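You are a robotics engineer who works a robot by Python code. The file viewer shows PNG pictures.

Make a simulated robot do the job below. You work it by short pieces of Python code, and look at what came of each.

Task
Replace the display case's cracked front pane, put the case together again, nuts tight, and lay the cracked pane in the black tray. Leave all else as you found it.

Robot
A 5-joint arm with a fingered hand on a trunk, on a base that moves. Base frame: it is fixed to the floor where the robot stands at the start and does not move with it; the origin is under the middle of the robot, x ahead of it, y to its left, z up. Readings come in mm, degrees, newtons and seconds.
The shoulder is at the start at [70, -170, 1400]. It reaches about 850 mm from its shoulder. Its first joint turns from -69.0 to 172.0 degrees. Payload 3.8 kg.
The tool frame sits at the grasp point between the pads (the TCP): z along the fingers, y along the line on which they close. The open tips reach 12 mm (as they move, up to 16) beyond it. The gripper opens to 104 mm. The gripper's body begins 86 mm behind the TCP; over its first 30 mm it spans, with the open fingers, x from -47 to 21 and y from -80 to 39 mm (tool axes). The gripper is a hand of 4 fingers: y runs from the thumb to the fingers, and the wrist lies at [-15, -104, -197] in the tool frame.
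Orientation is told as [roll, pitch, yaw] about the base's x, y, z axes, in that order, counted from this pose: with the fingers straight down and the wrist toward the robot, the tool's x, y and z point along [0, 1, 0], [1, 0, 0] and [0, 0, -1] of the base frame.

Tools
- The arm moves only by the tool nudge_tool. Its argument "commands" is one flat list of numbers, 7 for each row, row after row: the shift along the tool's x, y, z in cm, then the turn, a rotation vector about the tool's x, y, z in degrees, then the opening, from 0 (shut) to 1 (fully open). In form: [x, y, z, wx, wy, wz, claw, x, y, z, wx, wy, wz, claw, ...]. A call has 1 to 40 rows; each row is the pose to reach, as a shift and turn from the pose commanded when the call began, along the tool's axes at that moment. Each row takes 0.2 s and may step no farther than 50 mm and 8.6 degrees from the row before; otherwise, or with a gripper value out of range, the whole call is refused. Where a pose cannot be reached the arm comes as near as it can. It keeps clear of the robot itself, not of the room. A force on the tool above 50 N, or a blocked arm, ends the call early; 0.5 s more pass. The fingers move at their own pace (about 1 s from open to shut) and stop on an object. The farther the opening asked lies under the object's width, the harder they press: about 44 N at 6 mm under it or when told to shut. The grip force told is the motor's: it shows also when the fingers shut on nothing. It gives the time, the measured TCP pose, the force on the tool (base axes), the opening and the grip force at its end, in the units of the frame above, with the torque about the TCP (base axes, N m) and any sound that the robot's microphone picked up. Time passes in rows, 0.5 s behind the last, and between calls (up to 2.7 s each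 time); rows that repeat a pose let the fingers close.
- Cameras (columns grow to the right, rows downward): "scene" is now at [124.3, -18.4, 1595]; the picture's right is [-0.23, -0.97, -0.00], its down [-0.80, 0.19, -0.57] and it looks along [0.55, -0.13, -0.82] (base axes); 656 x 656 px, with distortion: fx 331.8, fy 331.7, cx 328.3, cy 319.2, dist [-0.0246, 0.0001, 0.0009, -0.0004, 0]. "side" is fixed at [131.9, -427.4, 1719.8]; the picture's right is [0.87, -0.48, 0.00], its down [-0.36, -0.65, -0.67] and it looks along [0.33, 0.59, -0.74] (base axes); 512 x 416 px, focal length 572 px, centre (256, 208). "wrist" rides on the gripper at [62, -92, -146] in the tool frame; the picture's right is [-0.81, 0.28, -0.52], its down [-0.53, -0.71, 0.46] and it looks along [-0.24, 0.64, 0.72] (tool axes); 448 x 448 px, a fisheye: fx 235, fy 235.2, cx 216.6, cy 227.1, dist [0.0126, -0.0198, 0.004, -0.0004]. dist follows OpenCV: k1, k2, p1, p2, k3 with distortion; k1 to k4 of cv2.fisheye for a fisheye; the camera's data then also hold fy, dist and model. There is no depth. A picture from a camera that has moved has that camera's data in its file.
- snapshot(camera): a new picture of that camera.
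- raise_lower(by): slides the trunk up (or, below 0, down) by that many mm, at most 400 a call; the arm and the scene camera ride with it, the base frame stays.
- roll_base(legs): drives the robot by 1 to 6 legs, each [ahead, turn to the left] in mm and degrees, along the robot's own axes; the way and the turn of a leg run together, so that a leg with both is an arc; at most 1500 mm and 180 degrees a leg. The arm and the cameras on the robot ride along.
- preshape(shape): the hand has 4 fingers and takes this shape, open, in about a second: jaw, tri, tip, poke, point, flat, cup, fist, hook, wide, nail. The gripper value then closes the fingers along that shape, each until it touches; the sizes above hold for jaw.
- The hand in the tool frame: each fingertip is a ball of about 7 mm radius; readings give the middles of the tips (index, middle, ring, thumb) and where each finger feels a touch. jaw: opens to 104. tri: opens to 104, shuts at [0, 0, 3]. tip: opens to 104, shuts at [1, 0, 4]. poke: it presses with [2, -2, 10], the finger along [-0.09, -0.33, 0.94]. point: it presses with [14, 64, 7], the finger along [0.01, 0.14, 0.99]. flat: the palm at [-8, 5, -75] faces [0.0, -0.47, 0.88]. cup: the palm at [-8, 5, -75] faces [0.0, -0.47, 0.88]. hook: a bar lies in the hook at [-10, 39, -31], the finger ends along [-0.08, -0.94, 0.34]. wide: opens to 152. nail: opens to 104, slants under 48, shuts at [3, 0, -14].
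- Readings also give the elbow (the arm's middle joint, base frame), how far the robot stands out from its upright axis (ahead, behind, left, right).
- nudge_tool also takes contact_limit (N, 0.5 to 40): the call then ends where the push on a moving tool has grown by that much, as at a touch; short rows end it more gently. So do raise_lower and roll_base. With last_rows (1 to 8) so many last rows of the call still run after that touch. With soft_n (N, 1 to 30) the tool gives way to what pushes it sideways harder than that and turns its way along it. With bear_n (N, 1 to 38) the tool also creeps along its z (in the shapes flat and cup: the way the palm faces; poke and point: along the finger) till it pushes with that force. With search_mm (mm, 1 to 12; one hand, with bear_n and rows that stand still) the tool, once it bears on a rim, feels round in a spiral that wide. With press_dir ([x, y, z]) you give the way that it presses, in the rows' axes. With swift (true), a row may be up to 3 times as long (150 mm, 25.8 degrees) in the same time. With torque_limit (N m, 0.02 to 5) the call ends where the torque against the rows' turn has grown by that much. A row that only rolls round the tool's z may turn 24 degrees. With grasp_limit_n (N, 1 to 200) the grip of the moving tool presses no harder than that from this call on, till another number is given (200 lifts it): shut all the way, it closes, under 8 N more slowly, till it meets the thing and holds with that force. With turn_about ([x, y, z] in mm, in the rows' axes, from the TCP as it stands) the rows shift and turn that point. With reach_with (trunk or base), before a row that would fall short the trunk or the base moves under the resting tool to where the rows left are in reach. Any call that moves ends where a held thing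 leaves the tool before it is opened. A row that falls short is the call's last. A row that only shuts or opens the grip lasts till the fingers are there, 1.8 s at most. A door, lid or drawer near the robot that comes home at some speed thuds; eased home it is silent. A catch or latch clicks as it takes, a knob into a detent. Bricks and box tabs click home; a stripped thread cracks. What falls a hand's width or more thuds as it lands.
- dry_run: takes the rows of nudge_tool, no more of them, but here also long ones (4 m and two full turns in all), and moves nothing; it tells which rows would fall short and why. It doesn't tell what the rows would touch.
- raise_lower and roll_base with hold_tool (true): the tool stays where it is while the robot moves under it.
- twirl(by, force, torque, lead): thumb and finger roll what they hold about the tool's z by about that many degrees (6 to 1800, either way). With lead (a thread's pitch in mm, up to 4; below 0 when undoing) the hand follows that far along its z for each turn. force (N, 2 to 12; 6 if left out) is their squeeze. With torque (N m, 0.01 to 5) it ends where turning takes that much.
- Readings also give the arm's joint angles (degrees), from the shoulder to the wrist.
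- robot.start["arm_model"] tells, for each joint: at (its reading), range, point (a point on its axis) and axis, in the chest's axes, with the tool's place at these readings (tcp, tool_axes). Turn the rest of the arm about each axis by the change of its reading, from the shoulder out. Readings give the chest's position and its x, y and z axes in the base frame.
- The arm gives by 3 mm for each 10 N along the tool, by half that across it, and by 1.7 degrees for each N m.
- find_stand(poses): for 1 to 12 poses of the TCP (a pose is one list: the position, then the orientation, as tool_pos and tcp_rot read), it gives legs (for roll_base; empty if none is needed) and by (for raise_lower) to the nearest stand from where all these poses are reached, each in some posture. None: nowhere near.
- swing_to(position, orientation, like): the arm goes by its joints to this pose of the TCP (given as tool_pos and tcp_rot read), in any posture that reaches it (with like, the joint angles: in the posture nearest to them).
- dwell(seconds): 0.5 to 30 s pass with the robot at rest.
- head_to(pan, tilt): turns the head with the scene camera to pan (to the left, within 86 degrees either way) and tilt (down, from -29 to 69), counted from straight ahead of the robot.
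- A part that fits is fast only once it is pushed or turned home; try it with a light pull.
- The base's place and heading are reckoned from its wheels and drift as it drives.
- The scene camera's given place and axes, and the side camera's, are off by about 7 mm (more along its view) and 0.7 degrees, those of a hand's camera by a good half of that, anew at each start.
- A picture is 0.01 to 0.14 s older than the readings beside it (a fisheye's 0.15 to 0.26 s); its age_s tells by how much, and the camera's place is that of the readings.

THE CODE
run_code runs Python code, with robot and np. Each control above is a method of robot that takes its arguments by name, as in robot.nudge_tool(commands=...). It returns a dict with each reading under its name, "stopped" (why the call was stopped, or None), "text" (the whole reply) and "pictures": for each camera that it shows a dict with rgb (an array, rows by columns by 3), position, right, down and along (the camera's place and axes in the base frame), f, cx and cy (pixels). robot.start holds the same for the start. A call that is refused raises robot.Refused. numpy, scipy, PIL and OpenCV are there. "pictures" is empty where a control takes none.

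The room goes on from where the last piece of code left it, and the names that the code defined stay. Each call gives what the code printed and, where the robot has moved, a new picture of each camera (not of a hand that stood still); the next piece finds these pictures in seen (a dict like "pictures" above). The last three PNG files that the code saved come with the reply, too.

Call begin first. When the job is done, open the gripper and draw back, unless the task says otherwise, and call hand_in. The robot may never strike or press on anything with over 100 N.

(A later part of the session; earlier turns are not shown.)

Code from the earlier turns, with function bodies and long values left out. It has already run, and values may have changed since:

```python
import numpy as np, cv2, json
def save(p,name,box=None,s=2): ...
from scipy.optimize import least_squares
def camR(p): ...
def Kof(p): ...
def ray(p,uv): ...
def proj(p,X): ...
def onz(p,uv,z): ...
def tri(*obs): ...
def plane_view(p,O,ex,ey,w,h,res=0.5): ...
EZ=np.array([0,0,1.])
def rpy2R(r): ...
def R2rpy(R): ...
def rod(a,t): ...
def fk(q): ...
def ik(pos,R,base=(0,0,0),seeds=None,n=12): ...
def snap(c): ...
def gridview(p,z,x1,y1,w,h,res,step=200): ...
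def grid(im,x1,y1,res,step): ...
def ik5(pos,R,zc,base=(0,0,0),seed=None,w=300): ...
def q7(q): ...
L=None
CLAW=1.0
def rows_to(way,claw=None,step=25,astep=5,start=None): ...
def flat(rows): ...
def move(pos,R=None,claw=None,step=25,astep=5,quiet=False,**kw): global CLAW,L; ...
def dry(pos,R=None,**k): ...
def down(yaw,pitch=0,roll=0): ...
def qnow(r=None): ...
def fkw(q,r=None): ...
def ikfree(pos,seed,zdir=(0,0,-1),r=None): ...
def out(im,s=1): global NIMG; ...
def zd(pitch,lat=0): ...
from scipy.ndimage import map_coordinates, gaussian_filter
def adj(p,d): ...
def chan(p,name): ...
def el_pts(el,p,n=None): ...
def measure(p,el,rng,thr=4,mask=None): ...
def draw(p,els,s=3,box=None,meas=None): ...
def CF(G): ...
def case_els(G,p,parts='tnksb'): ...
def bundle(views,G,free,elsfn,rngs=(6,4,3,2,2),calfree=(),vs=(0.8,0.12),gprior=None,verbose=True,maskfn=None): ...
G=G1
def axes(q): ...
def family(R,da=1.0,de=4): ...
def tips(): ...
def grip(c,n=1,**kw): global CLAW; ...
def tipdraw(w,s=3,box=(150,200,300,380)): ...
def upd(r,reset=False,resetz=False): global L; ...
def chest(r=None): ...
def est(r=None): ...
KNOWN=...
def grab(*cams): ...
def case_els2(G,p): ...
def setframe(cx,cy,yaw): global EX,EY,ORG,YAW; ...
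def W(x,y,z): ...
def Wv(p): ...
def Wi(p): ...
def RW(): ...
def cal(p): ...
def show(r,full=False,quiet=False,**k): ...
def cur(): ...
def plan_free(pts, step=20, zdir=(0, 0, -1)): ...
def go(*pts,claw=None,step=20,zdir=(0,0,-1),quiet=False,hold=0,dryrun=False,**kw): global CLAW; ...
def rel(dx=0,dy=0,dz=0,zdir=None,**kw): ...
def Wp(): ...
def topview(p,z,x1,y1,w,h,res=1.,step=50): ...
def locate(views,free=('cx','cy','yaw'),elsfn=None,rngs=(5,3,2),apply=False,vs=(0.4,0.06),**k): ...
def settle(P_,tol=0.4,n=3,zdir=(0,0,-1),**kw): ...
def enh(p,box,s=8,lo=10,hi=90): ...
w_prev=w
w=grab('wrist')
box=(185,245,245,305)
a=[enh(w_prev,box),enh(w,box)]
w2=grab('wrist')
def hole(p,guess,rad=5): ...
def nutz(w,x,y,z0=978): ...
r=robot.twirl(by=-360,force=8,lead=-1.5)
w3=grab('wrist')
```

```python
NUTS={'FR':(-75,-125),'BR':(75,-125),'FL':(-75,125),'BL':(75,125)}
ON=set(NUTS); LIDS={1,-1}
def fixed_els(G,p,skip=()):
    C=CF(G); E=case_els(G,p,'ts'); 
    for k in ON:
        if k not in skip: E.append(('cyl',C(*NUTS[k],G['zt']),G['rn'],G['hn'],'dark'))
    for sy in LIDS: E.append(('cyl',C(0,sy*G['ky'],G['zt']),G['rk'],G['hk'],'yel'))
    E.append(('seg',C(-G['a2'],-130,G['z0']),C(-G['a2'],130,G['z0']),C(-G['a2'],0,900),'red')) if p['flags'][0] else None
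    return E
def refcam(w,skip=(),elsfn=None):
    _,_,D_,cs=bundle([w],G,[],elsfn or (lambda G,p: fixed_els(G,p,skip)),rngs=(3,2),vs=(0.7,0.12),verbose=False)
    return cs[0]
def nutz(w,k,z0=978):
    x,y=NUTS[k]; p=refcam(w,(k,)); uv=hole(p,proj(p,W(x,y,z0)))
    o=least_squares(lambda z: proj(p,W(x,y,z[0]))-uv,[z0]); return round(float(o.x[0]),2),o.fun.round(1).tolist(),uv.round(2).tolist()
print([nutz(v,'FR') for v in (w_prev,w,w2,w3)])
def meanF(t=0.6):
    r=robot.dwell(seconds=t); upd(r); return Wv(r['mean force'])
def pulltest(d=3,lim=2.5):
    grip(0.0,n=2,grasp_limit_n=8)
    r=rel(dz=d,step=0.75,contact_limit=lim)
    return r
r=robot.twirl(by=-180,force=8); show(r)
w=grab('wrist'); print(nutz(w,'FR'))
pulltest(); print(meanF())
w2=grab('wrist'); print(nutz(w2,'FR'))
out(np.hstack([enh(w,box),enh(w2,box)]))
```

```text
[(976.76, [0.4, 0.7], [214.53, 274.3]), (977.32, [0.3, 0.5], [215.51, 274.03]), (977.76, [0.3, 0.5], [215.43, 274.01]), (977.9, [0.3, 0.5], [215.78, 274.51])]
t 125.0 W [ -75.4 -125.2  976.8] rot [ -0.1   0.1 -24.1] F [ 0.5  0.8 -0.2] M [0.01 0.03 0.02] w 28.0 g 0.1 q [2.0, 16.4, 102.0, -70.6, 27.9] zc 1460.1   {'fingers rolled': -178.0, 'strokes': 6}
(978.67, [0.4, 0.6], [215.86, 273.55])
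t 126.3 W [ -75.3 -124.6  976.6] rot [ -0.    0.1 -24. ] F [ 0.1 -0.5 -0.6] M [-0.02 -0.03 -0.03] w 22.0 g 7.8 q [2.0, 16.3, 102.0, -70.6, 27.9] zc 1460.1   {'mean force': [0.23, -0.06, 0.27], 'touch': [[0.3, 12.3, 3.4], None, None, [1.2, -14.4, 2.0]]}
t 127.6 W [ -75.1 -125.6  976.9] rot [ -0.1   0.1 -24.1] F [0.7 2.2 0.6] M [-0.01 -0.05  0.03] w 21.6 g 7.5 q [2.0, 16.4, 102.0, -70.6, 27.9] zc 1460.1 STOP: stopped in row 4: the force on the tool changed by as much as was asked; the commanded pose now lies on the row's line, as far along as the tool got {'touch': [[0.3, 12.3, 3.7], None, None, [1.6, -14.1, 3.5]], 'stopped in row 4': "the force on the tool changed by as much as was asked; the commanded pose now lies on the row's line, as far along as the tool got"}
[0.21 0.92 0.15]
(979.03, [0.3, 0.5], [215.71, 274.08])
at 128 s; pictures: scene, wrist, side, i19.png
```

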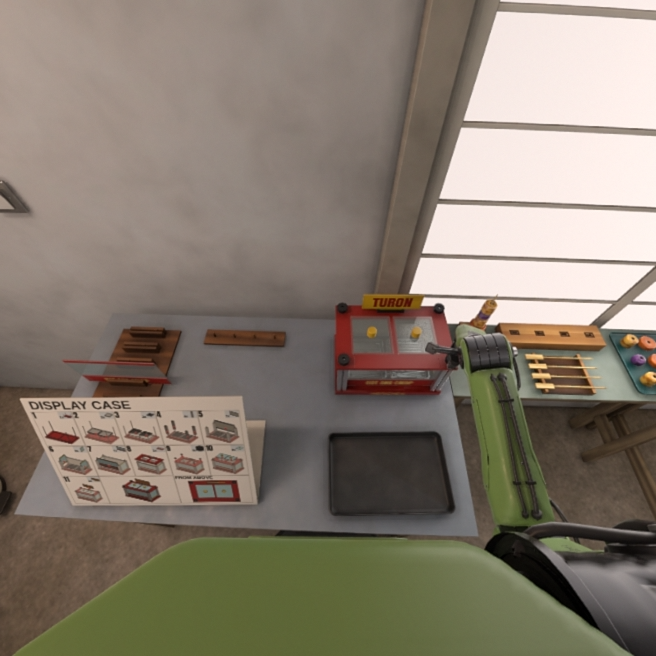

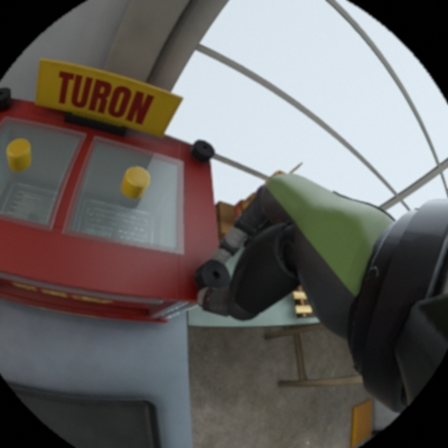

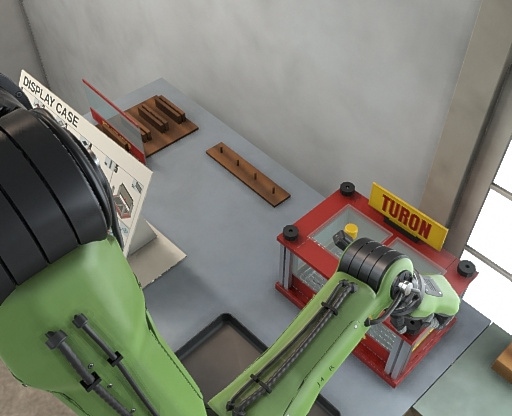

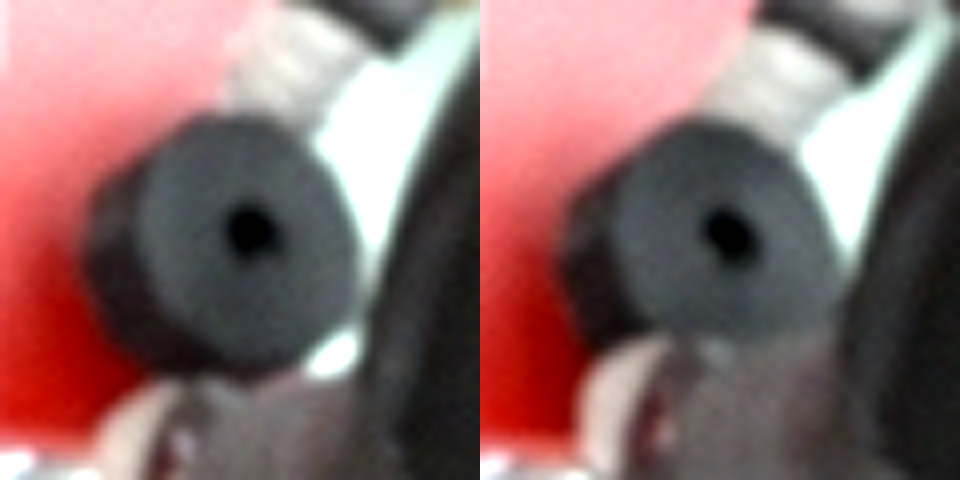

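```python
def gripq(c,n=1,**kw):
    global CLAW
    CLAW=c
    return show(robot.nudge_tool(commands=[0,0,0,0,0,0,c]*n,**kw),quiet=True)
KNOWN|={'touch'}
def sh(r,**k):
    return show(r,**k)
def undo_round(k,by,zn):
    x,y=NUTS[k]
    gripq(0.31)
    if np.linalg.norm(est()[0]-W(x,y,zn-0.6))>0.6: go(W(x,y,zn-0.6),quiet=True)
    r=robot.twirl(by=by,force=8); upd(r)
    w=grab('wrist'); z=nutz(w,k,zn); print('rolled',r.get('fingers rolled'),r.get('strokes'),r['stopped'],'width',r['width'],'nut',z)
    return w,z[0]
def pull():
    gripq(0.0,n=2,grasp_limit_n=8); z0=Wp()[2]
    way,q,st=plan_free([est()[0]+5*EZ],1,None)
    r=robot.nudge_tool(commands=flat(rows_to(way,start=st)),contact_limit=3.5); upd(r)
    dz=Wp()[2]-z0; print('pull: rose',round(dz,1),'stopped' if r['stopped'] else 'FREE?',r['width'],r['grasp_force'],r['contact_force'])
    return not r['stopped']
zn=979; ims=[]
for i in range(3):
    w,zn=undo_round('FR',-240,zn); ims.append(enh(w,box))
    if pull(): break
w=grab('wrist'); ims.append(enh(w,box)); out(np.hstack(ims))
```

```text
rolled -238.0 7 None width 29.4 nut (979.85, [0.2, 0.4], [215.53, 274.58])
pull: rose -0.0 stopped 22.8 7.8 [-0.1, 0.3, -0.4]
rolled -239.0 7 None width 31.1 nut (980.47, [0.3, 0.5], [216.48, 274.17])
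pull: rose 0.3 stopped 23.0 7.9 [0.0, 0.8, -0.2]
rolled -242.0 7 None width 33.0 nut (981.32, [-0.0, -0.0], [216.26, 274.55])
pull: rose 5.9 FREE? 23.0 7.5 [-0.1, -0.1, -0.5]
at 192 s; pictures: scene, wrist, side, i20.png
```

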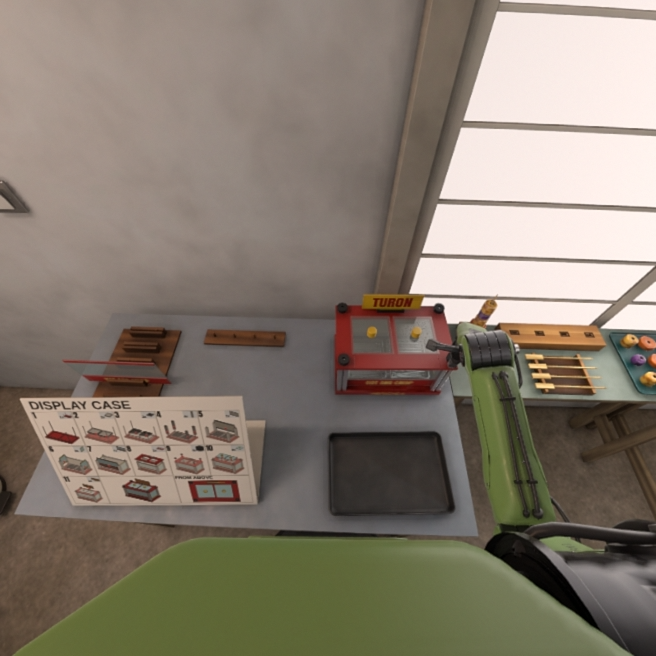

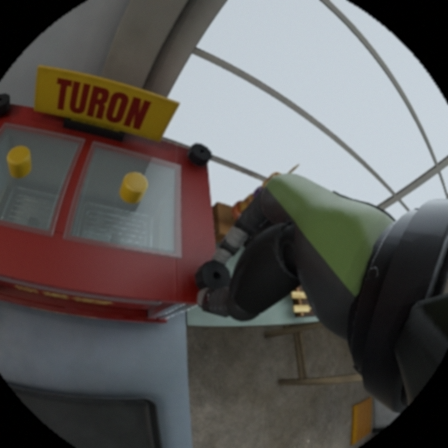

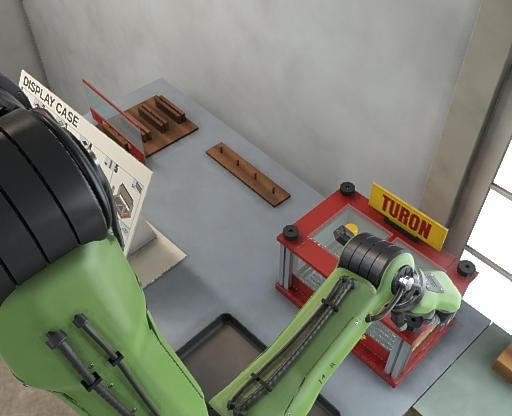

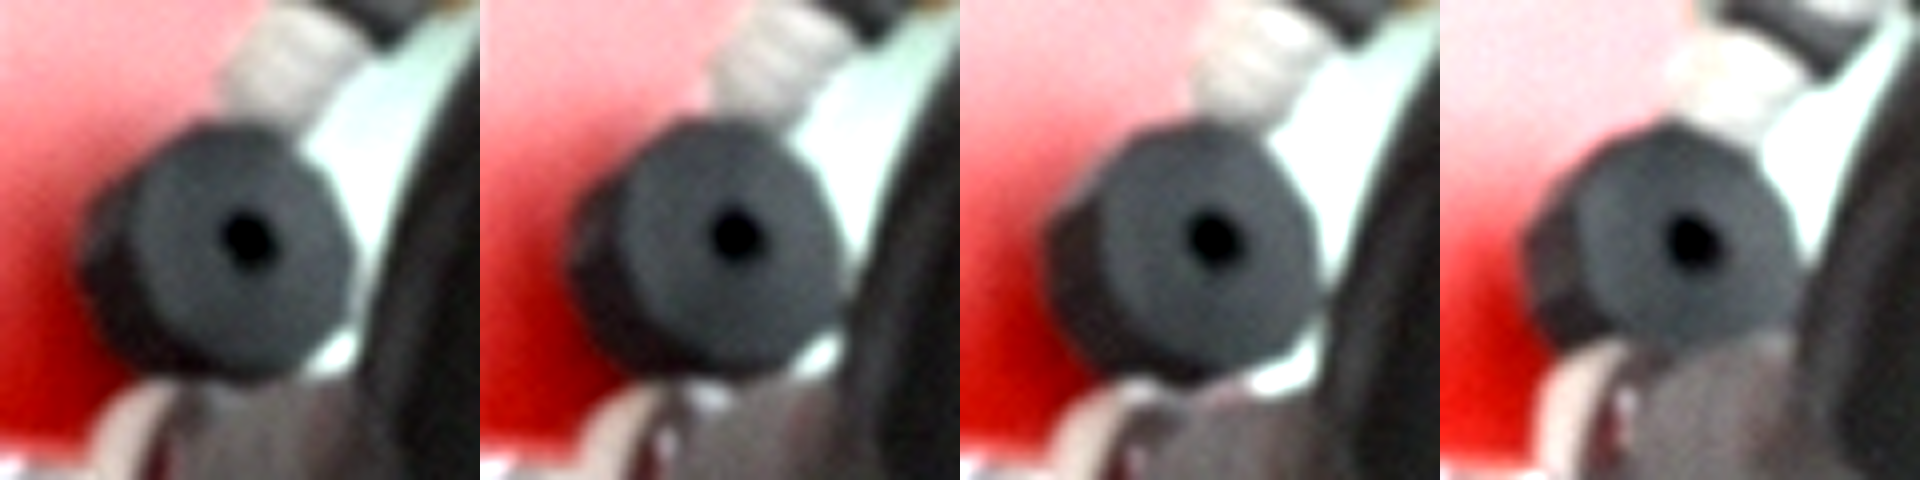

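```python
ON.discard('FR')
rel(dz=12,step=4,quiet=True)
rel(dz=15,quiet=True)
w=grab('wrist'); out(draw(cal(w),[],6,(130,220,270,340)))
go(W(-130,-125,1015),W(-230,-100,1000),W(-280,-85,900),quiet=True)
go(W(-280,-85,835))
w=grab('wrist')
```

```text
t 198.0 W [-279.1  -84.5  835.7] rot [ 0.1 -0.4 -9.4] F [-0.1 -0.2  0. ] M [0.01 0.02 0.02] w 20.7 g 7.8 q [-30.3, 13.5, 99.5, -32.7, 19.6] zc 1461.2
at 198 s; pictures: scene, wrist, side, i21.png
```

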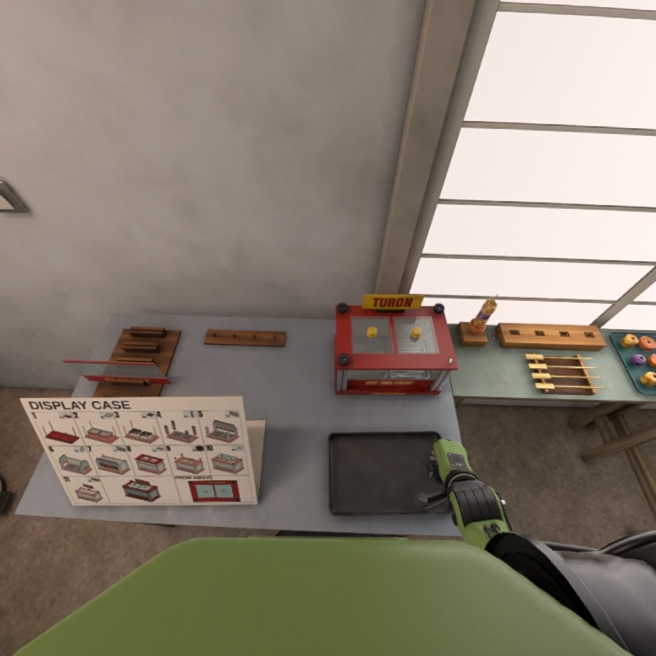

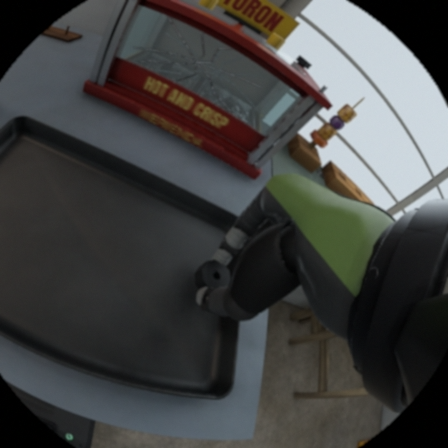

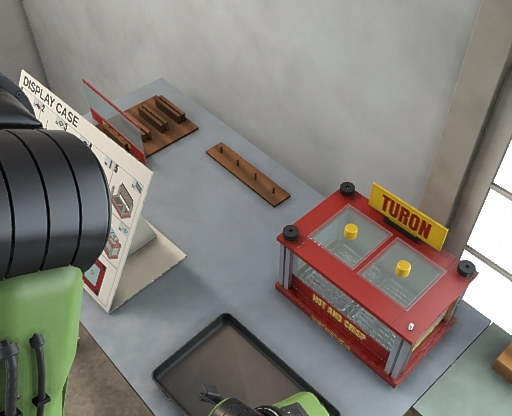

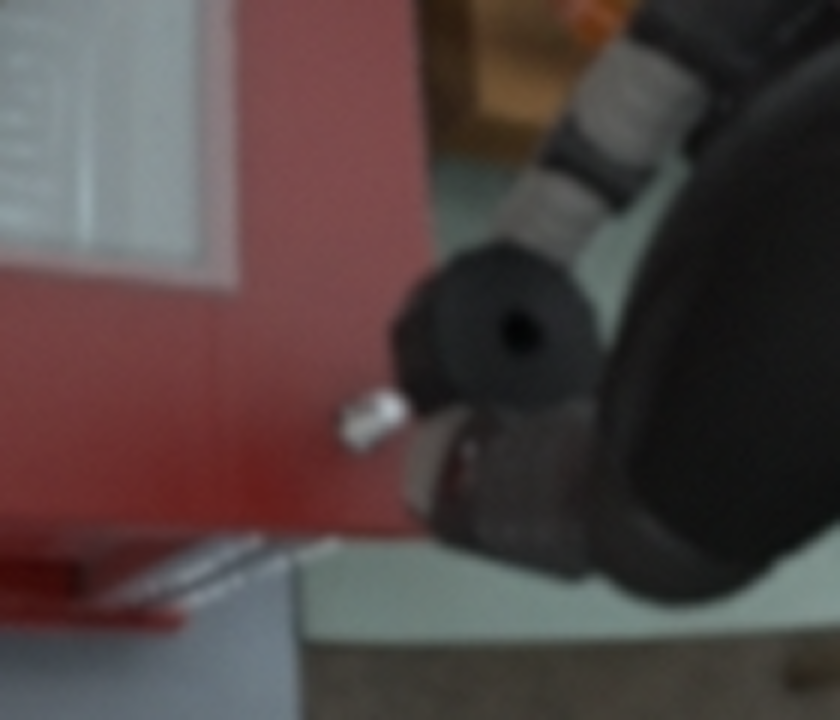

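```python
def short(r):
    for k in list(r):
        if k.startswith('stopped in row'): r.pop(k)
    if r.get('stopped'): r['stopped']=r['stopped'][:60]
    return r
_show=show
def show(r,**k): return _show(short(r),**k)
go(W(-280,-85,824),step=4,quiet=True,contact_limit=3)
rel(dz=-12,step=1,contact_limit=2); print(L.get('touch'))
PARK={}
PARK['FR']=(Wp(),); 
grip(0.36,n=2)
w=grab('wrist')
rel(dz=30,step=10,quiet=True)
w2=grab('wrist')
out(np.hstack([enh(w,(170,230,260,330),6),enh(w2,(170,230,260,330),6)]))
```

```text
t 201.3 W [-280.3  -85.7  818.8] rot [-0.1  0.1 -9.4] F [ 0.6 -0.1  0.3] M [ 0.01 -0.01 -0.02] w 21.0 g 7.9 q [-28.9, 12.8, 95.3, -30.4, 18.8] zc 1460.7 STOP: stopped in row 8: the force on the tool changed by as much a 
[[0.6, 12.9, 3.3], None, None, [-1.1, -13.9, 2.4]]
t 202.7 W [-280.5  -85.9  818.4] rot [-0.1  0.1 -9.4] F [-0.3 -0.   0.3] M [0.02 0.01 0.  ] w 37.7 g 0.0 q [-28.9, 12.8, 95.2, -30.3, 18.7] zc 1460.7   {'mean force': [0.09, -0.08, 0.22]}
at 204 s; pictures: scene, wrist, side, i22.png
```

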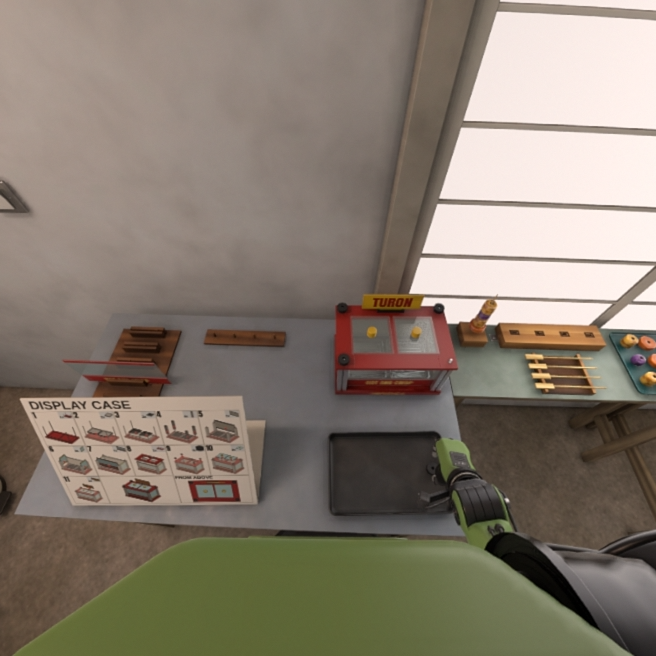

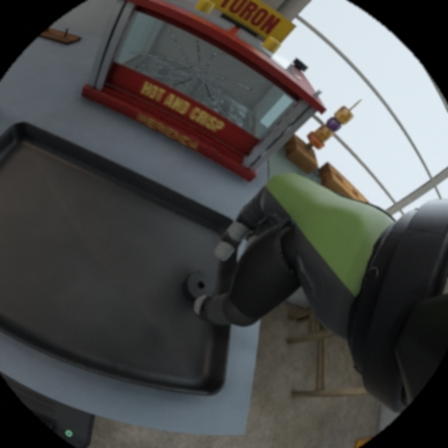

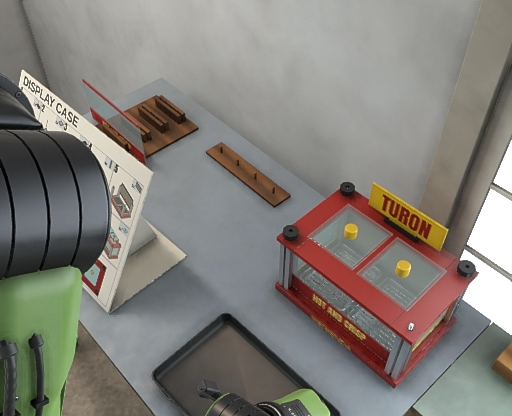

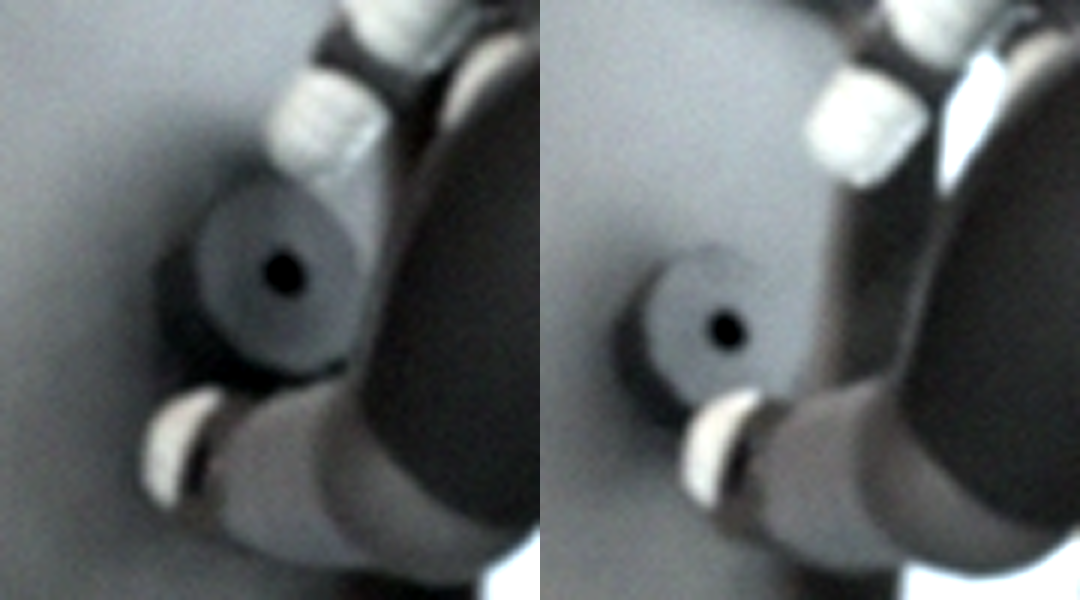

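```python
def to_nut(k,z=977.2):
    x,y=NUTS[k]
    go(W(x,y,1000),quiet=True,claw=0.40)
    w=grab('wrist'); 
    G_,cs=locate([w],elsfn=lambda G,p:fixed_els(G,p),verbose=False)
    tgt=CF(G_)(x,y,z); print('target',Wi(tgt).round(1))
    go(tgt+[0,0,8],step=5,contact_limit=3,quiet=True); assert not L['stopped']
    go(tgt,step=3,contact_limit=3,quiet=True); assert not L['stopped']
    settle(tgt,tol=0.5,n=2,contact_limit=3)
    return w
go(W(-260,-95,920),W(-220,-110,1020),quiet=True)
go(W(-60,-130,1030),W(75,-130,1030),quiet=True)
w=to_nut('BR')
grip(0,n=2,grasp_limit_n=6)
w=grab('wrist'); print(nutz(w,'BR'))
for tq in (0.02,0.04,0.06,0.09,0.13):
    r=robot.twirl(by=-20,force=10,torque=tq); upd(r); print(tq,r.get('fingers rolled'),r.get('strokes'),r['stopped'],{k:v for k,v in r.items() if k not in KNOWN})
    if not r['stopped']: break
w2=grab('wrist'); print(nutz(w2,'BR')); out(np.hstack([enh(w,box),enh(w2,box)]))
```

```text
shift in case frame [-0.63 -0.66] dyaw 0.1
target [  74.6 -125.5  977.2]
at [  74.1 -125.3  976.7] [ -0.   -0.  -19.1]
t 215.8 W [  74.4 -125.6  977.1] rot [ -0.1   0.3 -19.1] F [ 3.  -1.6 -0.4] M [-0.02 -0.03 -0.02] w 23.1 g 5.8 q [29.1, 11.2, 64.4, -58.4, 16.3] zc 1461.2   {'mean force': [1.05, -0.53, -0.06]}
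(977.49, [0.4, 0.7], [214.51, 275.0])
0.02 -12.0 1 the twist at the wrist rose to the torque asked for {'fingers rolled': -12.0, 'strokes': 1}
0.04 -14.0 1 the twist at the wrist rose to the torque asked for {'mean force': [0.86, -0.13, 0.09], 'fingers rolled': -14.0, 'strokes': 1}
0.06 -18.0 2 None {'mean force': [-0.02, -0.51, -0.11], 'fingers rolled': -18.0, 'strokes': 2}
(978.34, [0.4, 0.7], [215.62, 273.43])
at 231 s; pictures: scene, wrist, side, i23.png
```

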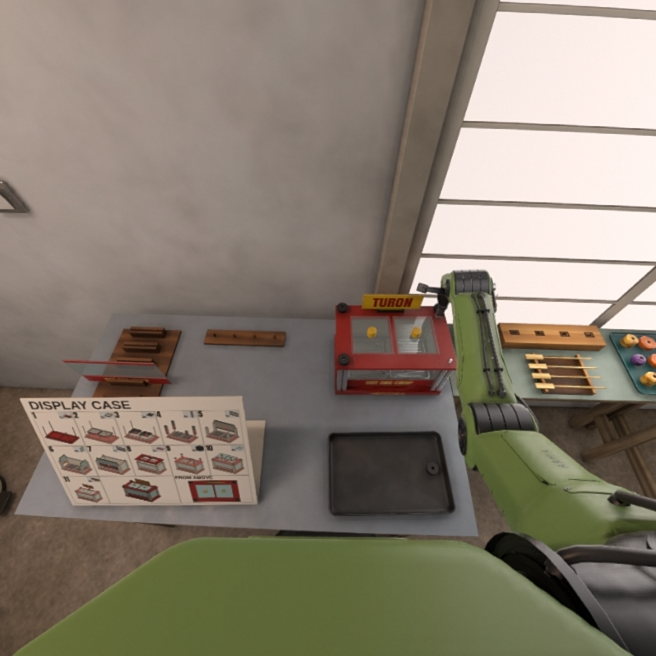

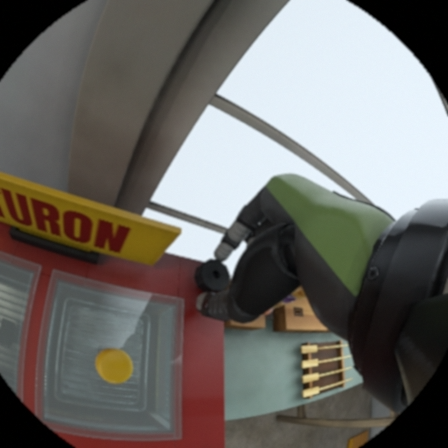

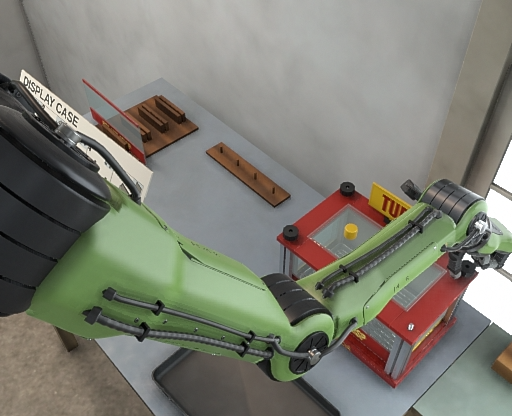

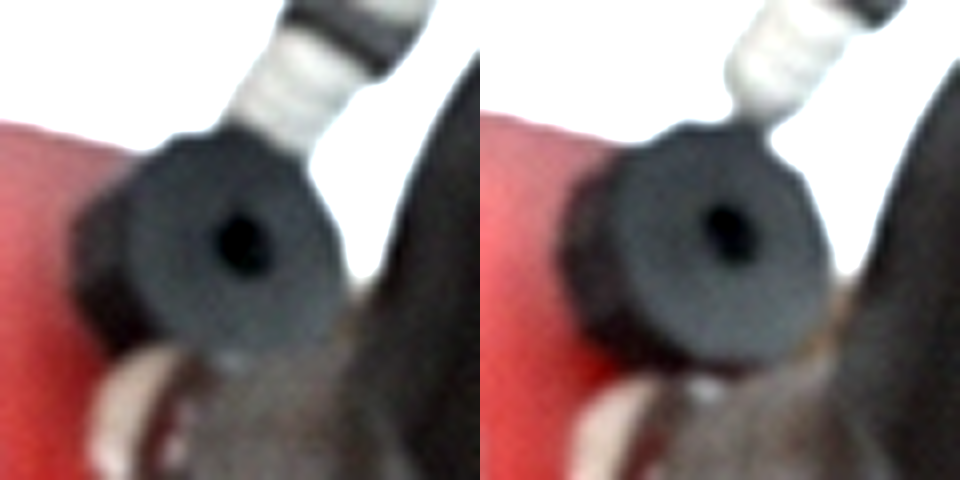

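```python
def undo_round(k,by,zn,off=np.zeros(2)):
    x,y=np.array(NUTS[k])+off
    gripq(0.31)
    if np.linalg.norm(est()[0]-W(x,y,zn-0.6))>0.6: go(W(x,y,zn-0.6),quiet=True)
    r=robot.twirl(by=by,force=8); upd(r)
    w=grab('wrist'); z=nutz(w,k,zn); print('rolled',r.get('fingers rolled'),r.get('strokes'),r['stopped'],'width',r['width'],'nut',z)
    return w,z[0],r
def undo(k,zn,seq=(-320,-320,-240,-160,-160,-160),off=np.zeros(2)):
    ims=[]; free=False
    for i,by in enumerate(seq):
        w,z,r=undo_round(k,by,zn,off); ims.append(enh(w,box,5))
        if r['stopped'] or not(zn-1.5<z<zn+3): print('check!'); break
        zn=z
        if i>=2 and pull(): free=True; break
    w=grab('wrist'); ims.append(enh(w,box,5)); out(np.hstack(ims))
    return free
print(undo('BR',977.8,off=np.array([0,-0.5])))
```

```text
rolled -321.0 10 None width 34.3 nut (979.24, [0.7, 1.1], [215.53, 274.16])
rolled -317.0 9 None width 33.7 nut (980.61, [0.6, 1.0], [216.31, 273.37])
rolled -240.0 8 None width 33.0 nut (980.94, [0.4, 0.7], [215.44, 274.72])
pull: rose 1.2 stopped 23.9 7.2 [-0.8, -0.2, -1.3]
rolled -161.0 5 None width 34.9 nut (981.69, [0.4, 0.7], [215.62, 274.54])
pull: rose 5.1 FREE? 23.3 7.6 [0.0, 0.6, -0.9]
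True
at 317 s; pictures: scene, wrist, side, i24.png
```

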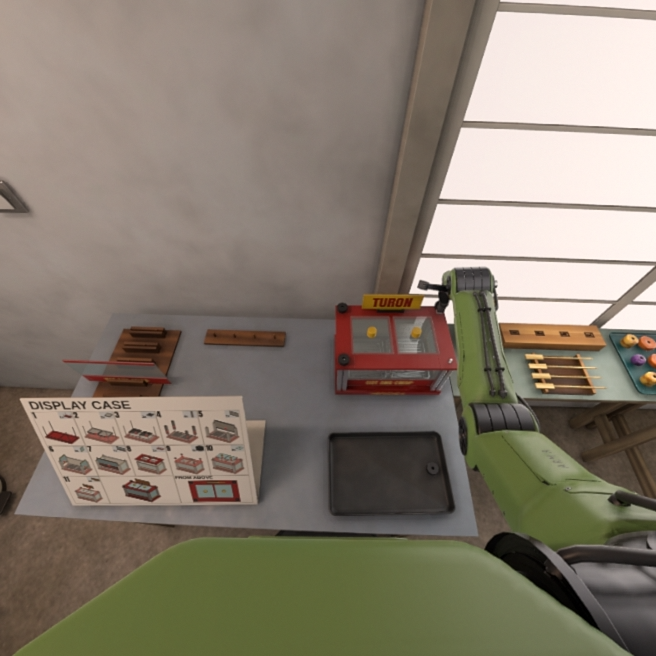

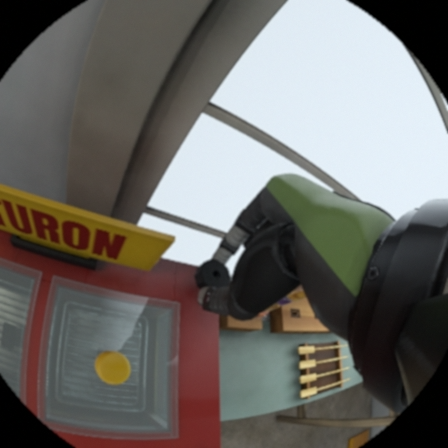

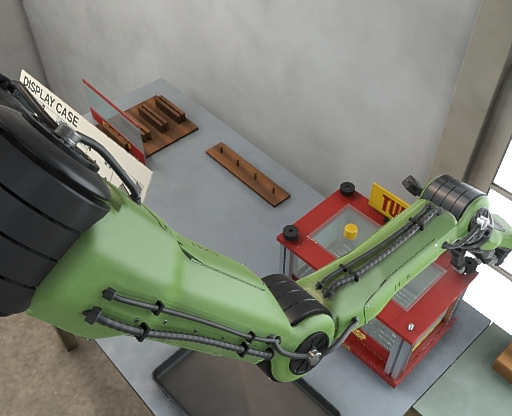

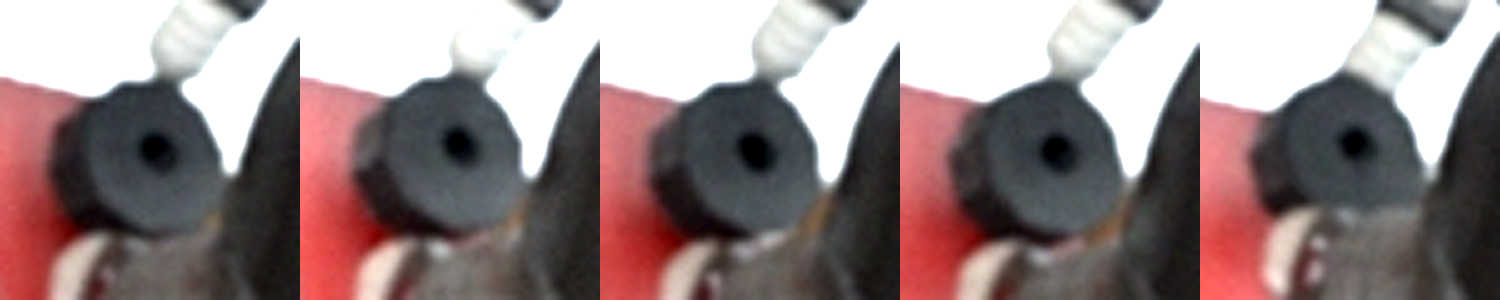

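```python
def park(k,x,y):
    go(W(x,y,835),quiet=True)
    go(W(x,y,824),step=4,quiet=True,contact_limit=3)
    rel(dz=-12,step=1,contact_limit=2)
    PARK[k]=(Wp(),)
    gripq(0.36,n=2)
    rel(dz=30,step=10,quiet=True)
    w=grab('wrist'); return w
ON.discard('BR')
rel(dz=12,step=4,quiet=True); rel(dz=25,quiet=True)
go(W(-60,-130,1025),W(-220,-90,1010),W(-280,-42,900),quiet=True)
w=park('BR',-280,-42); out(enh(w,(120,200,300,360),5))
go(W(-260,-20,930),W(-180,0,1040),quiet=True)
show(robot.roll_base(legs=[[0,13.5]]),reset=True)
w=grab('wrist'); s=grab('scene')
locate([w,s],elsfn=fixed_els)
```

```text
t 328.0 W [-278.7  -42.2  819. ] rot [ 0.1 -0.3 -5.3] F [0.4 0.8 0.1] M [-0.01  0.   -0.01] w 22.0 g 7.6 q [-28.9, 6.9, 96.5, -30.5, 10.2] zc 1460.5 STOP: stopped in row 8: the force on the tool changed by as much a 
t 335.3 W [-153.6   97.7 1038.2] rot [-0.   0.  12.3] F [0.3 0.2 0.4] M [0.   0.   0.01] w 36.6 g 0.0 q [-13.1, 0.8, 132.2, -82.2, 1.3] zc 1460.5   
{'cx': '590.29±0.60', 'cy': '-11.40±0.53', 'yaw': '14.91±0.13'}
n,med [(65, 0.48), (155, 0.16)]
shift in case frame [-0.42  1.2 ] dyaw 0.02
at 335 s; pictures: scene, wrist, side, i25.png
```

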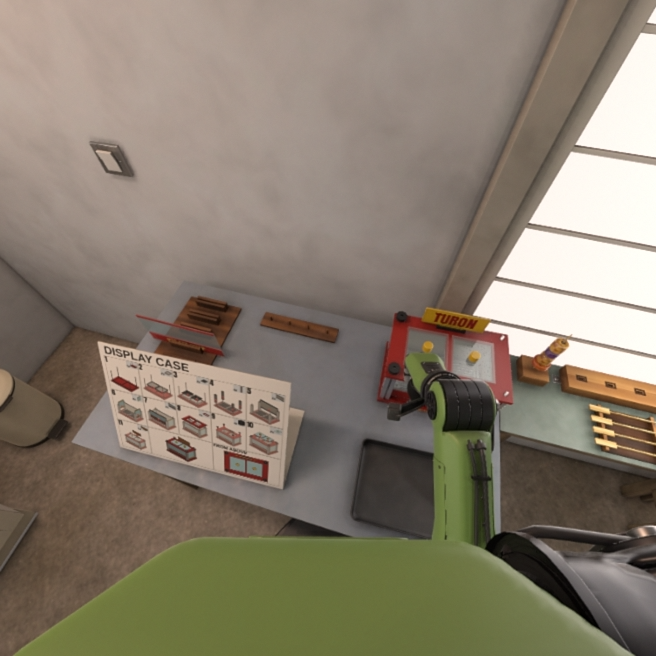

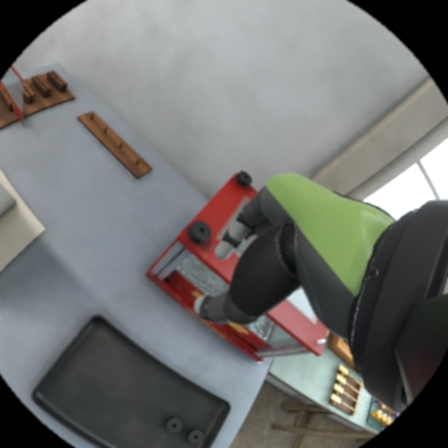

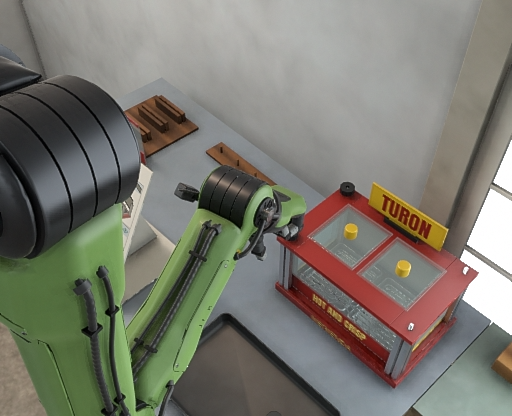

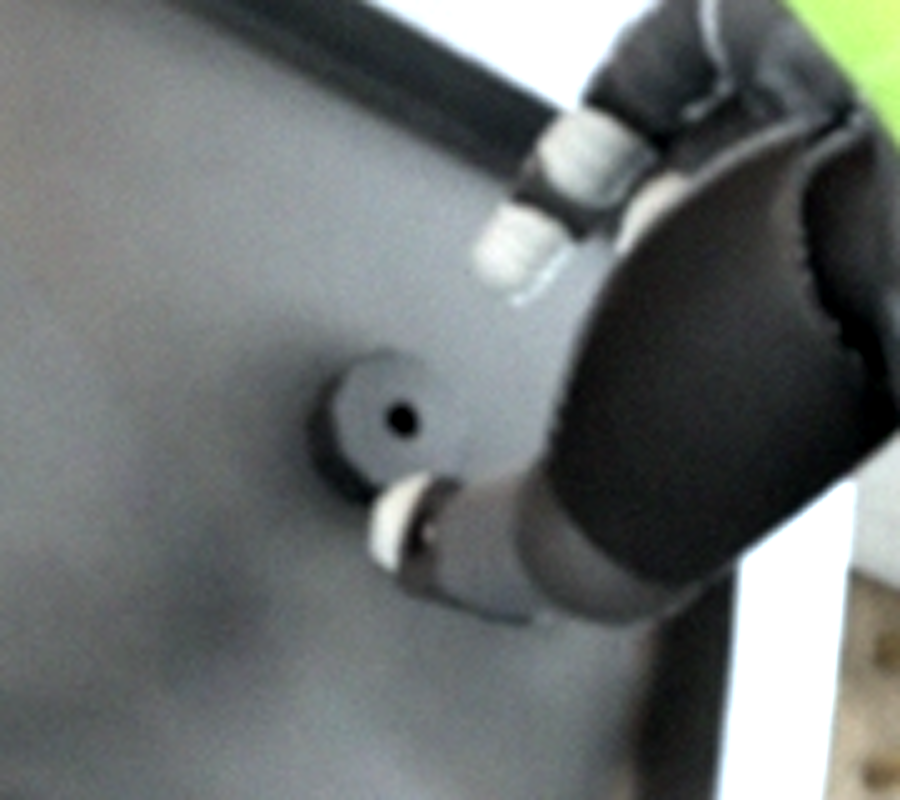

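```python
def relocate(pts,extra=(),elsfn=None,rngs=(5,3,2)):
    vs=list(extra)
    for P_ in pts:
        go(W(*P_),quiet=True); vs.append(grab('wrist'))
    return locate(vs,elsfn=elsfn or fixed_els,apply=True,rngs=rngs)
relocate([(-120,0,1040),(-70,40,1025),(-75,100,1020)],extra=[s])
w=to_nut('FL')
grip(0,n=2,grasp_limit_n=6)
w=grab('wrist'); print(nutz(w,'FL')); out(enh(w,box))
```

```text
{'cx': '591.12±0.31', 'cy': '-11.34±0.30', 'yaw': '15.06±0.07'}
n,med [(155, 0.18), (130, 0.18), (113, 0.35), (85, 0.38)]
shift in case frame [0.4  1.05] dyaw 0.18
shift in case frame [-0.74  0.78] dyaw -0.16
target [-75.4 126.  977.2]
at [-75.9 125.9 977.2] [-0.  -0.2 14.1]
t 345.1 W [-75.7 126.  976.9] rot [ 0.  -0.2 14. ] F [ 1.1  0.6 -0.3] M [-0.01 -0.03 -0.05] w 22.9 g 6.1 q [-2.4, -0.9, 109.1, -69.5, -1.4] zc 1461.5   {'mean force': [0.34, -0.1, 0.06]}
(977.92, [0.3, 0.5], [216.38, 274.43])
at 345 s; pictures: scene, wrist, side, i26.png
```

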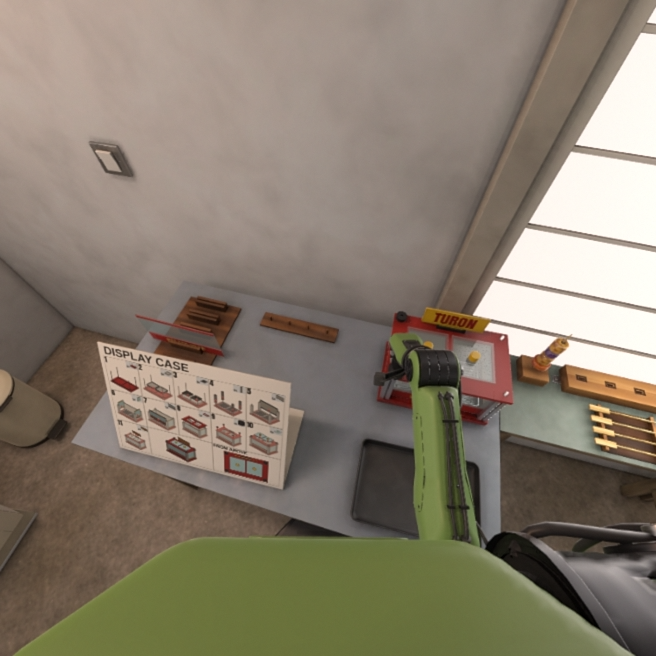

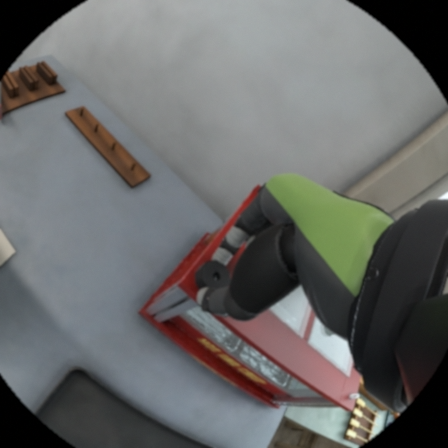

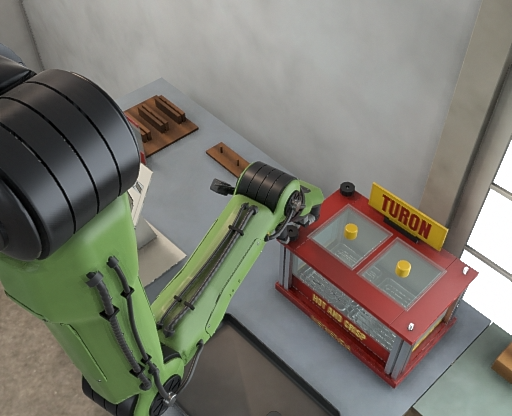

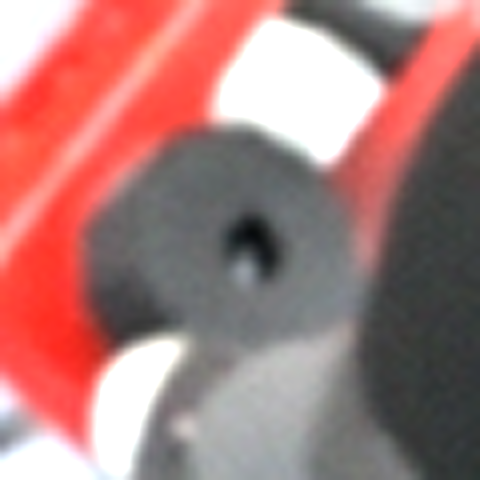

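```python
print(undo('FL',977.5,seq=(-320,-320,-320,-160,-160,-160),off=np.array([-0.3,0.5])))
```

```text
rolled -320.0 10 None width 30.7 nut (978.55, [-0.0, -0.1], [216.66, 273.75])
rolled -318.0 10 None width 30.6 nut (979.6, [0.2, 0.3], [216.02, 274.19])
rolled -320.0 10 None width 31.2 nut (981.03, [-0.2, -0.3], [216.52, 274.61])
pull: rose 1.2 stopped 22.4 7.9 [-1.9, -0.9, 0.5]
rolled -162.0 5 None width 31.3 nut (981.64, [-0.6, -1.0], [217.58, 275.41])
pull: rose 5.6 FREE? 23.8 7.9 [0.2, -0.4, -0.3]
True
at 437 s; pictures: scene, wrist, side, i27.png
```

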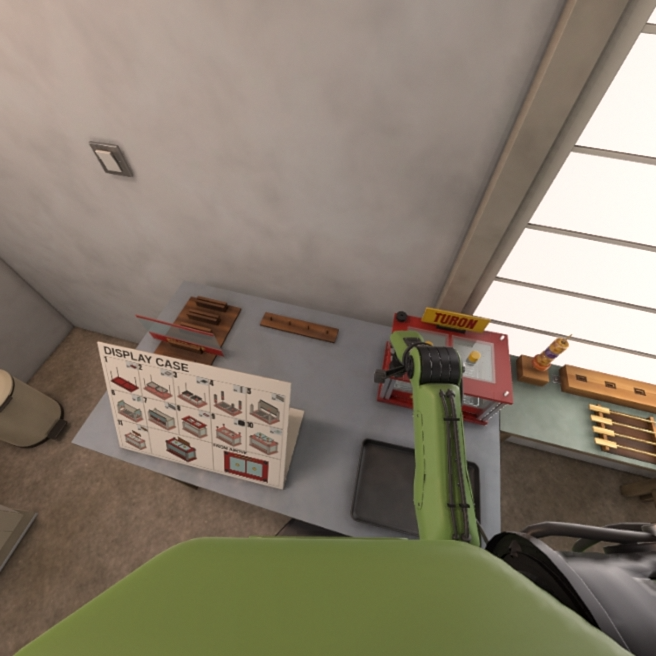

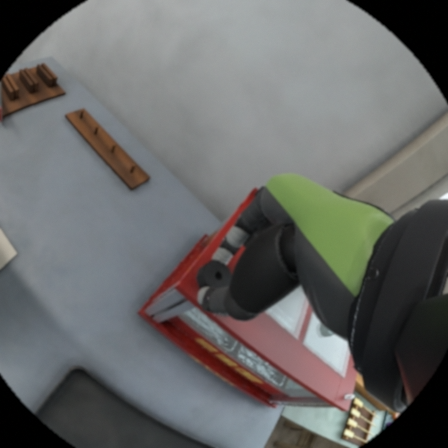

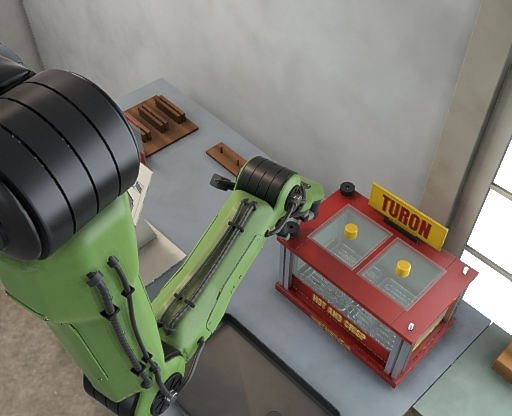

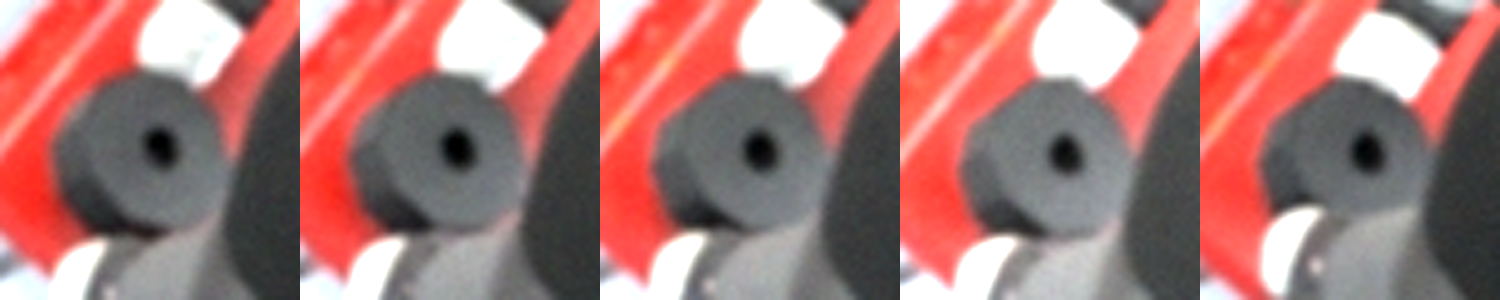

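```python
ON.discard('FL')
rel(dz=12,step=4,quiet=True); rel(dz=25,quiet=True)
go(W(-210,85,1010),W(-280,50,900),quiet=True)
w=park('FL',-280,50)
go(W(-260,60,930),W(-180,90,1040),quiet=True)
go(W(-60,125,1045),W(75,125,1045),quiet=True,claw=0.40)
go(W(75,125,1000),step=5,contact_limit=2)
w,s,d=grab('wrist','scene','side')
out(draw(cal(d),[],6,(290,130,430,260))); out(draw(cal(s),[],8,(360,260,480,370)))
```

```text
t 446.7 W [-280.7   50.6  819. ] rot [-0.  -0.1 11.1] F [-0.1  1.5  1.2] M [0.03 0.   0.01] w 23.2 g 7.7 q [-34.0, 3.2, 98.8, -27.8, 4.5] zc 1461.5 STOP: stopped in row 7: the force on the tool changed by as much a 
t 457.4 W [ 75.  125.  999.5] rot [-0.   0.1  8.4] F [ 0.   0.5 -0.6] M [-0.02 -0.   -0.03] w 40.5 g 0.0 q [23.0, 2.8, 80.3, -66.5, 4.3] zc 1461.5
at 457 s; pictures: scene, wrist, side, i28.png, i29.png
```

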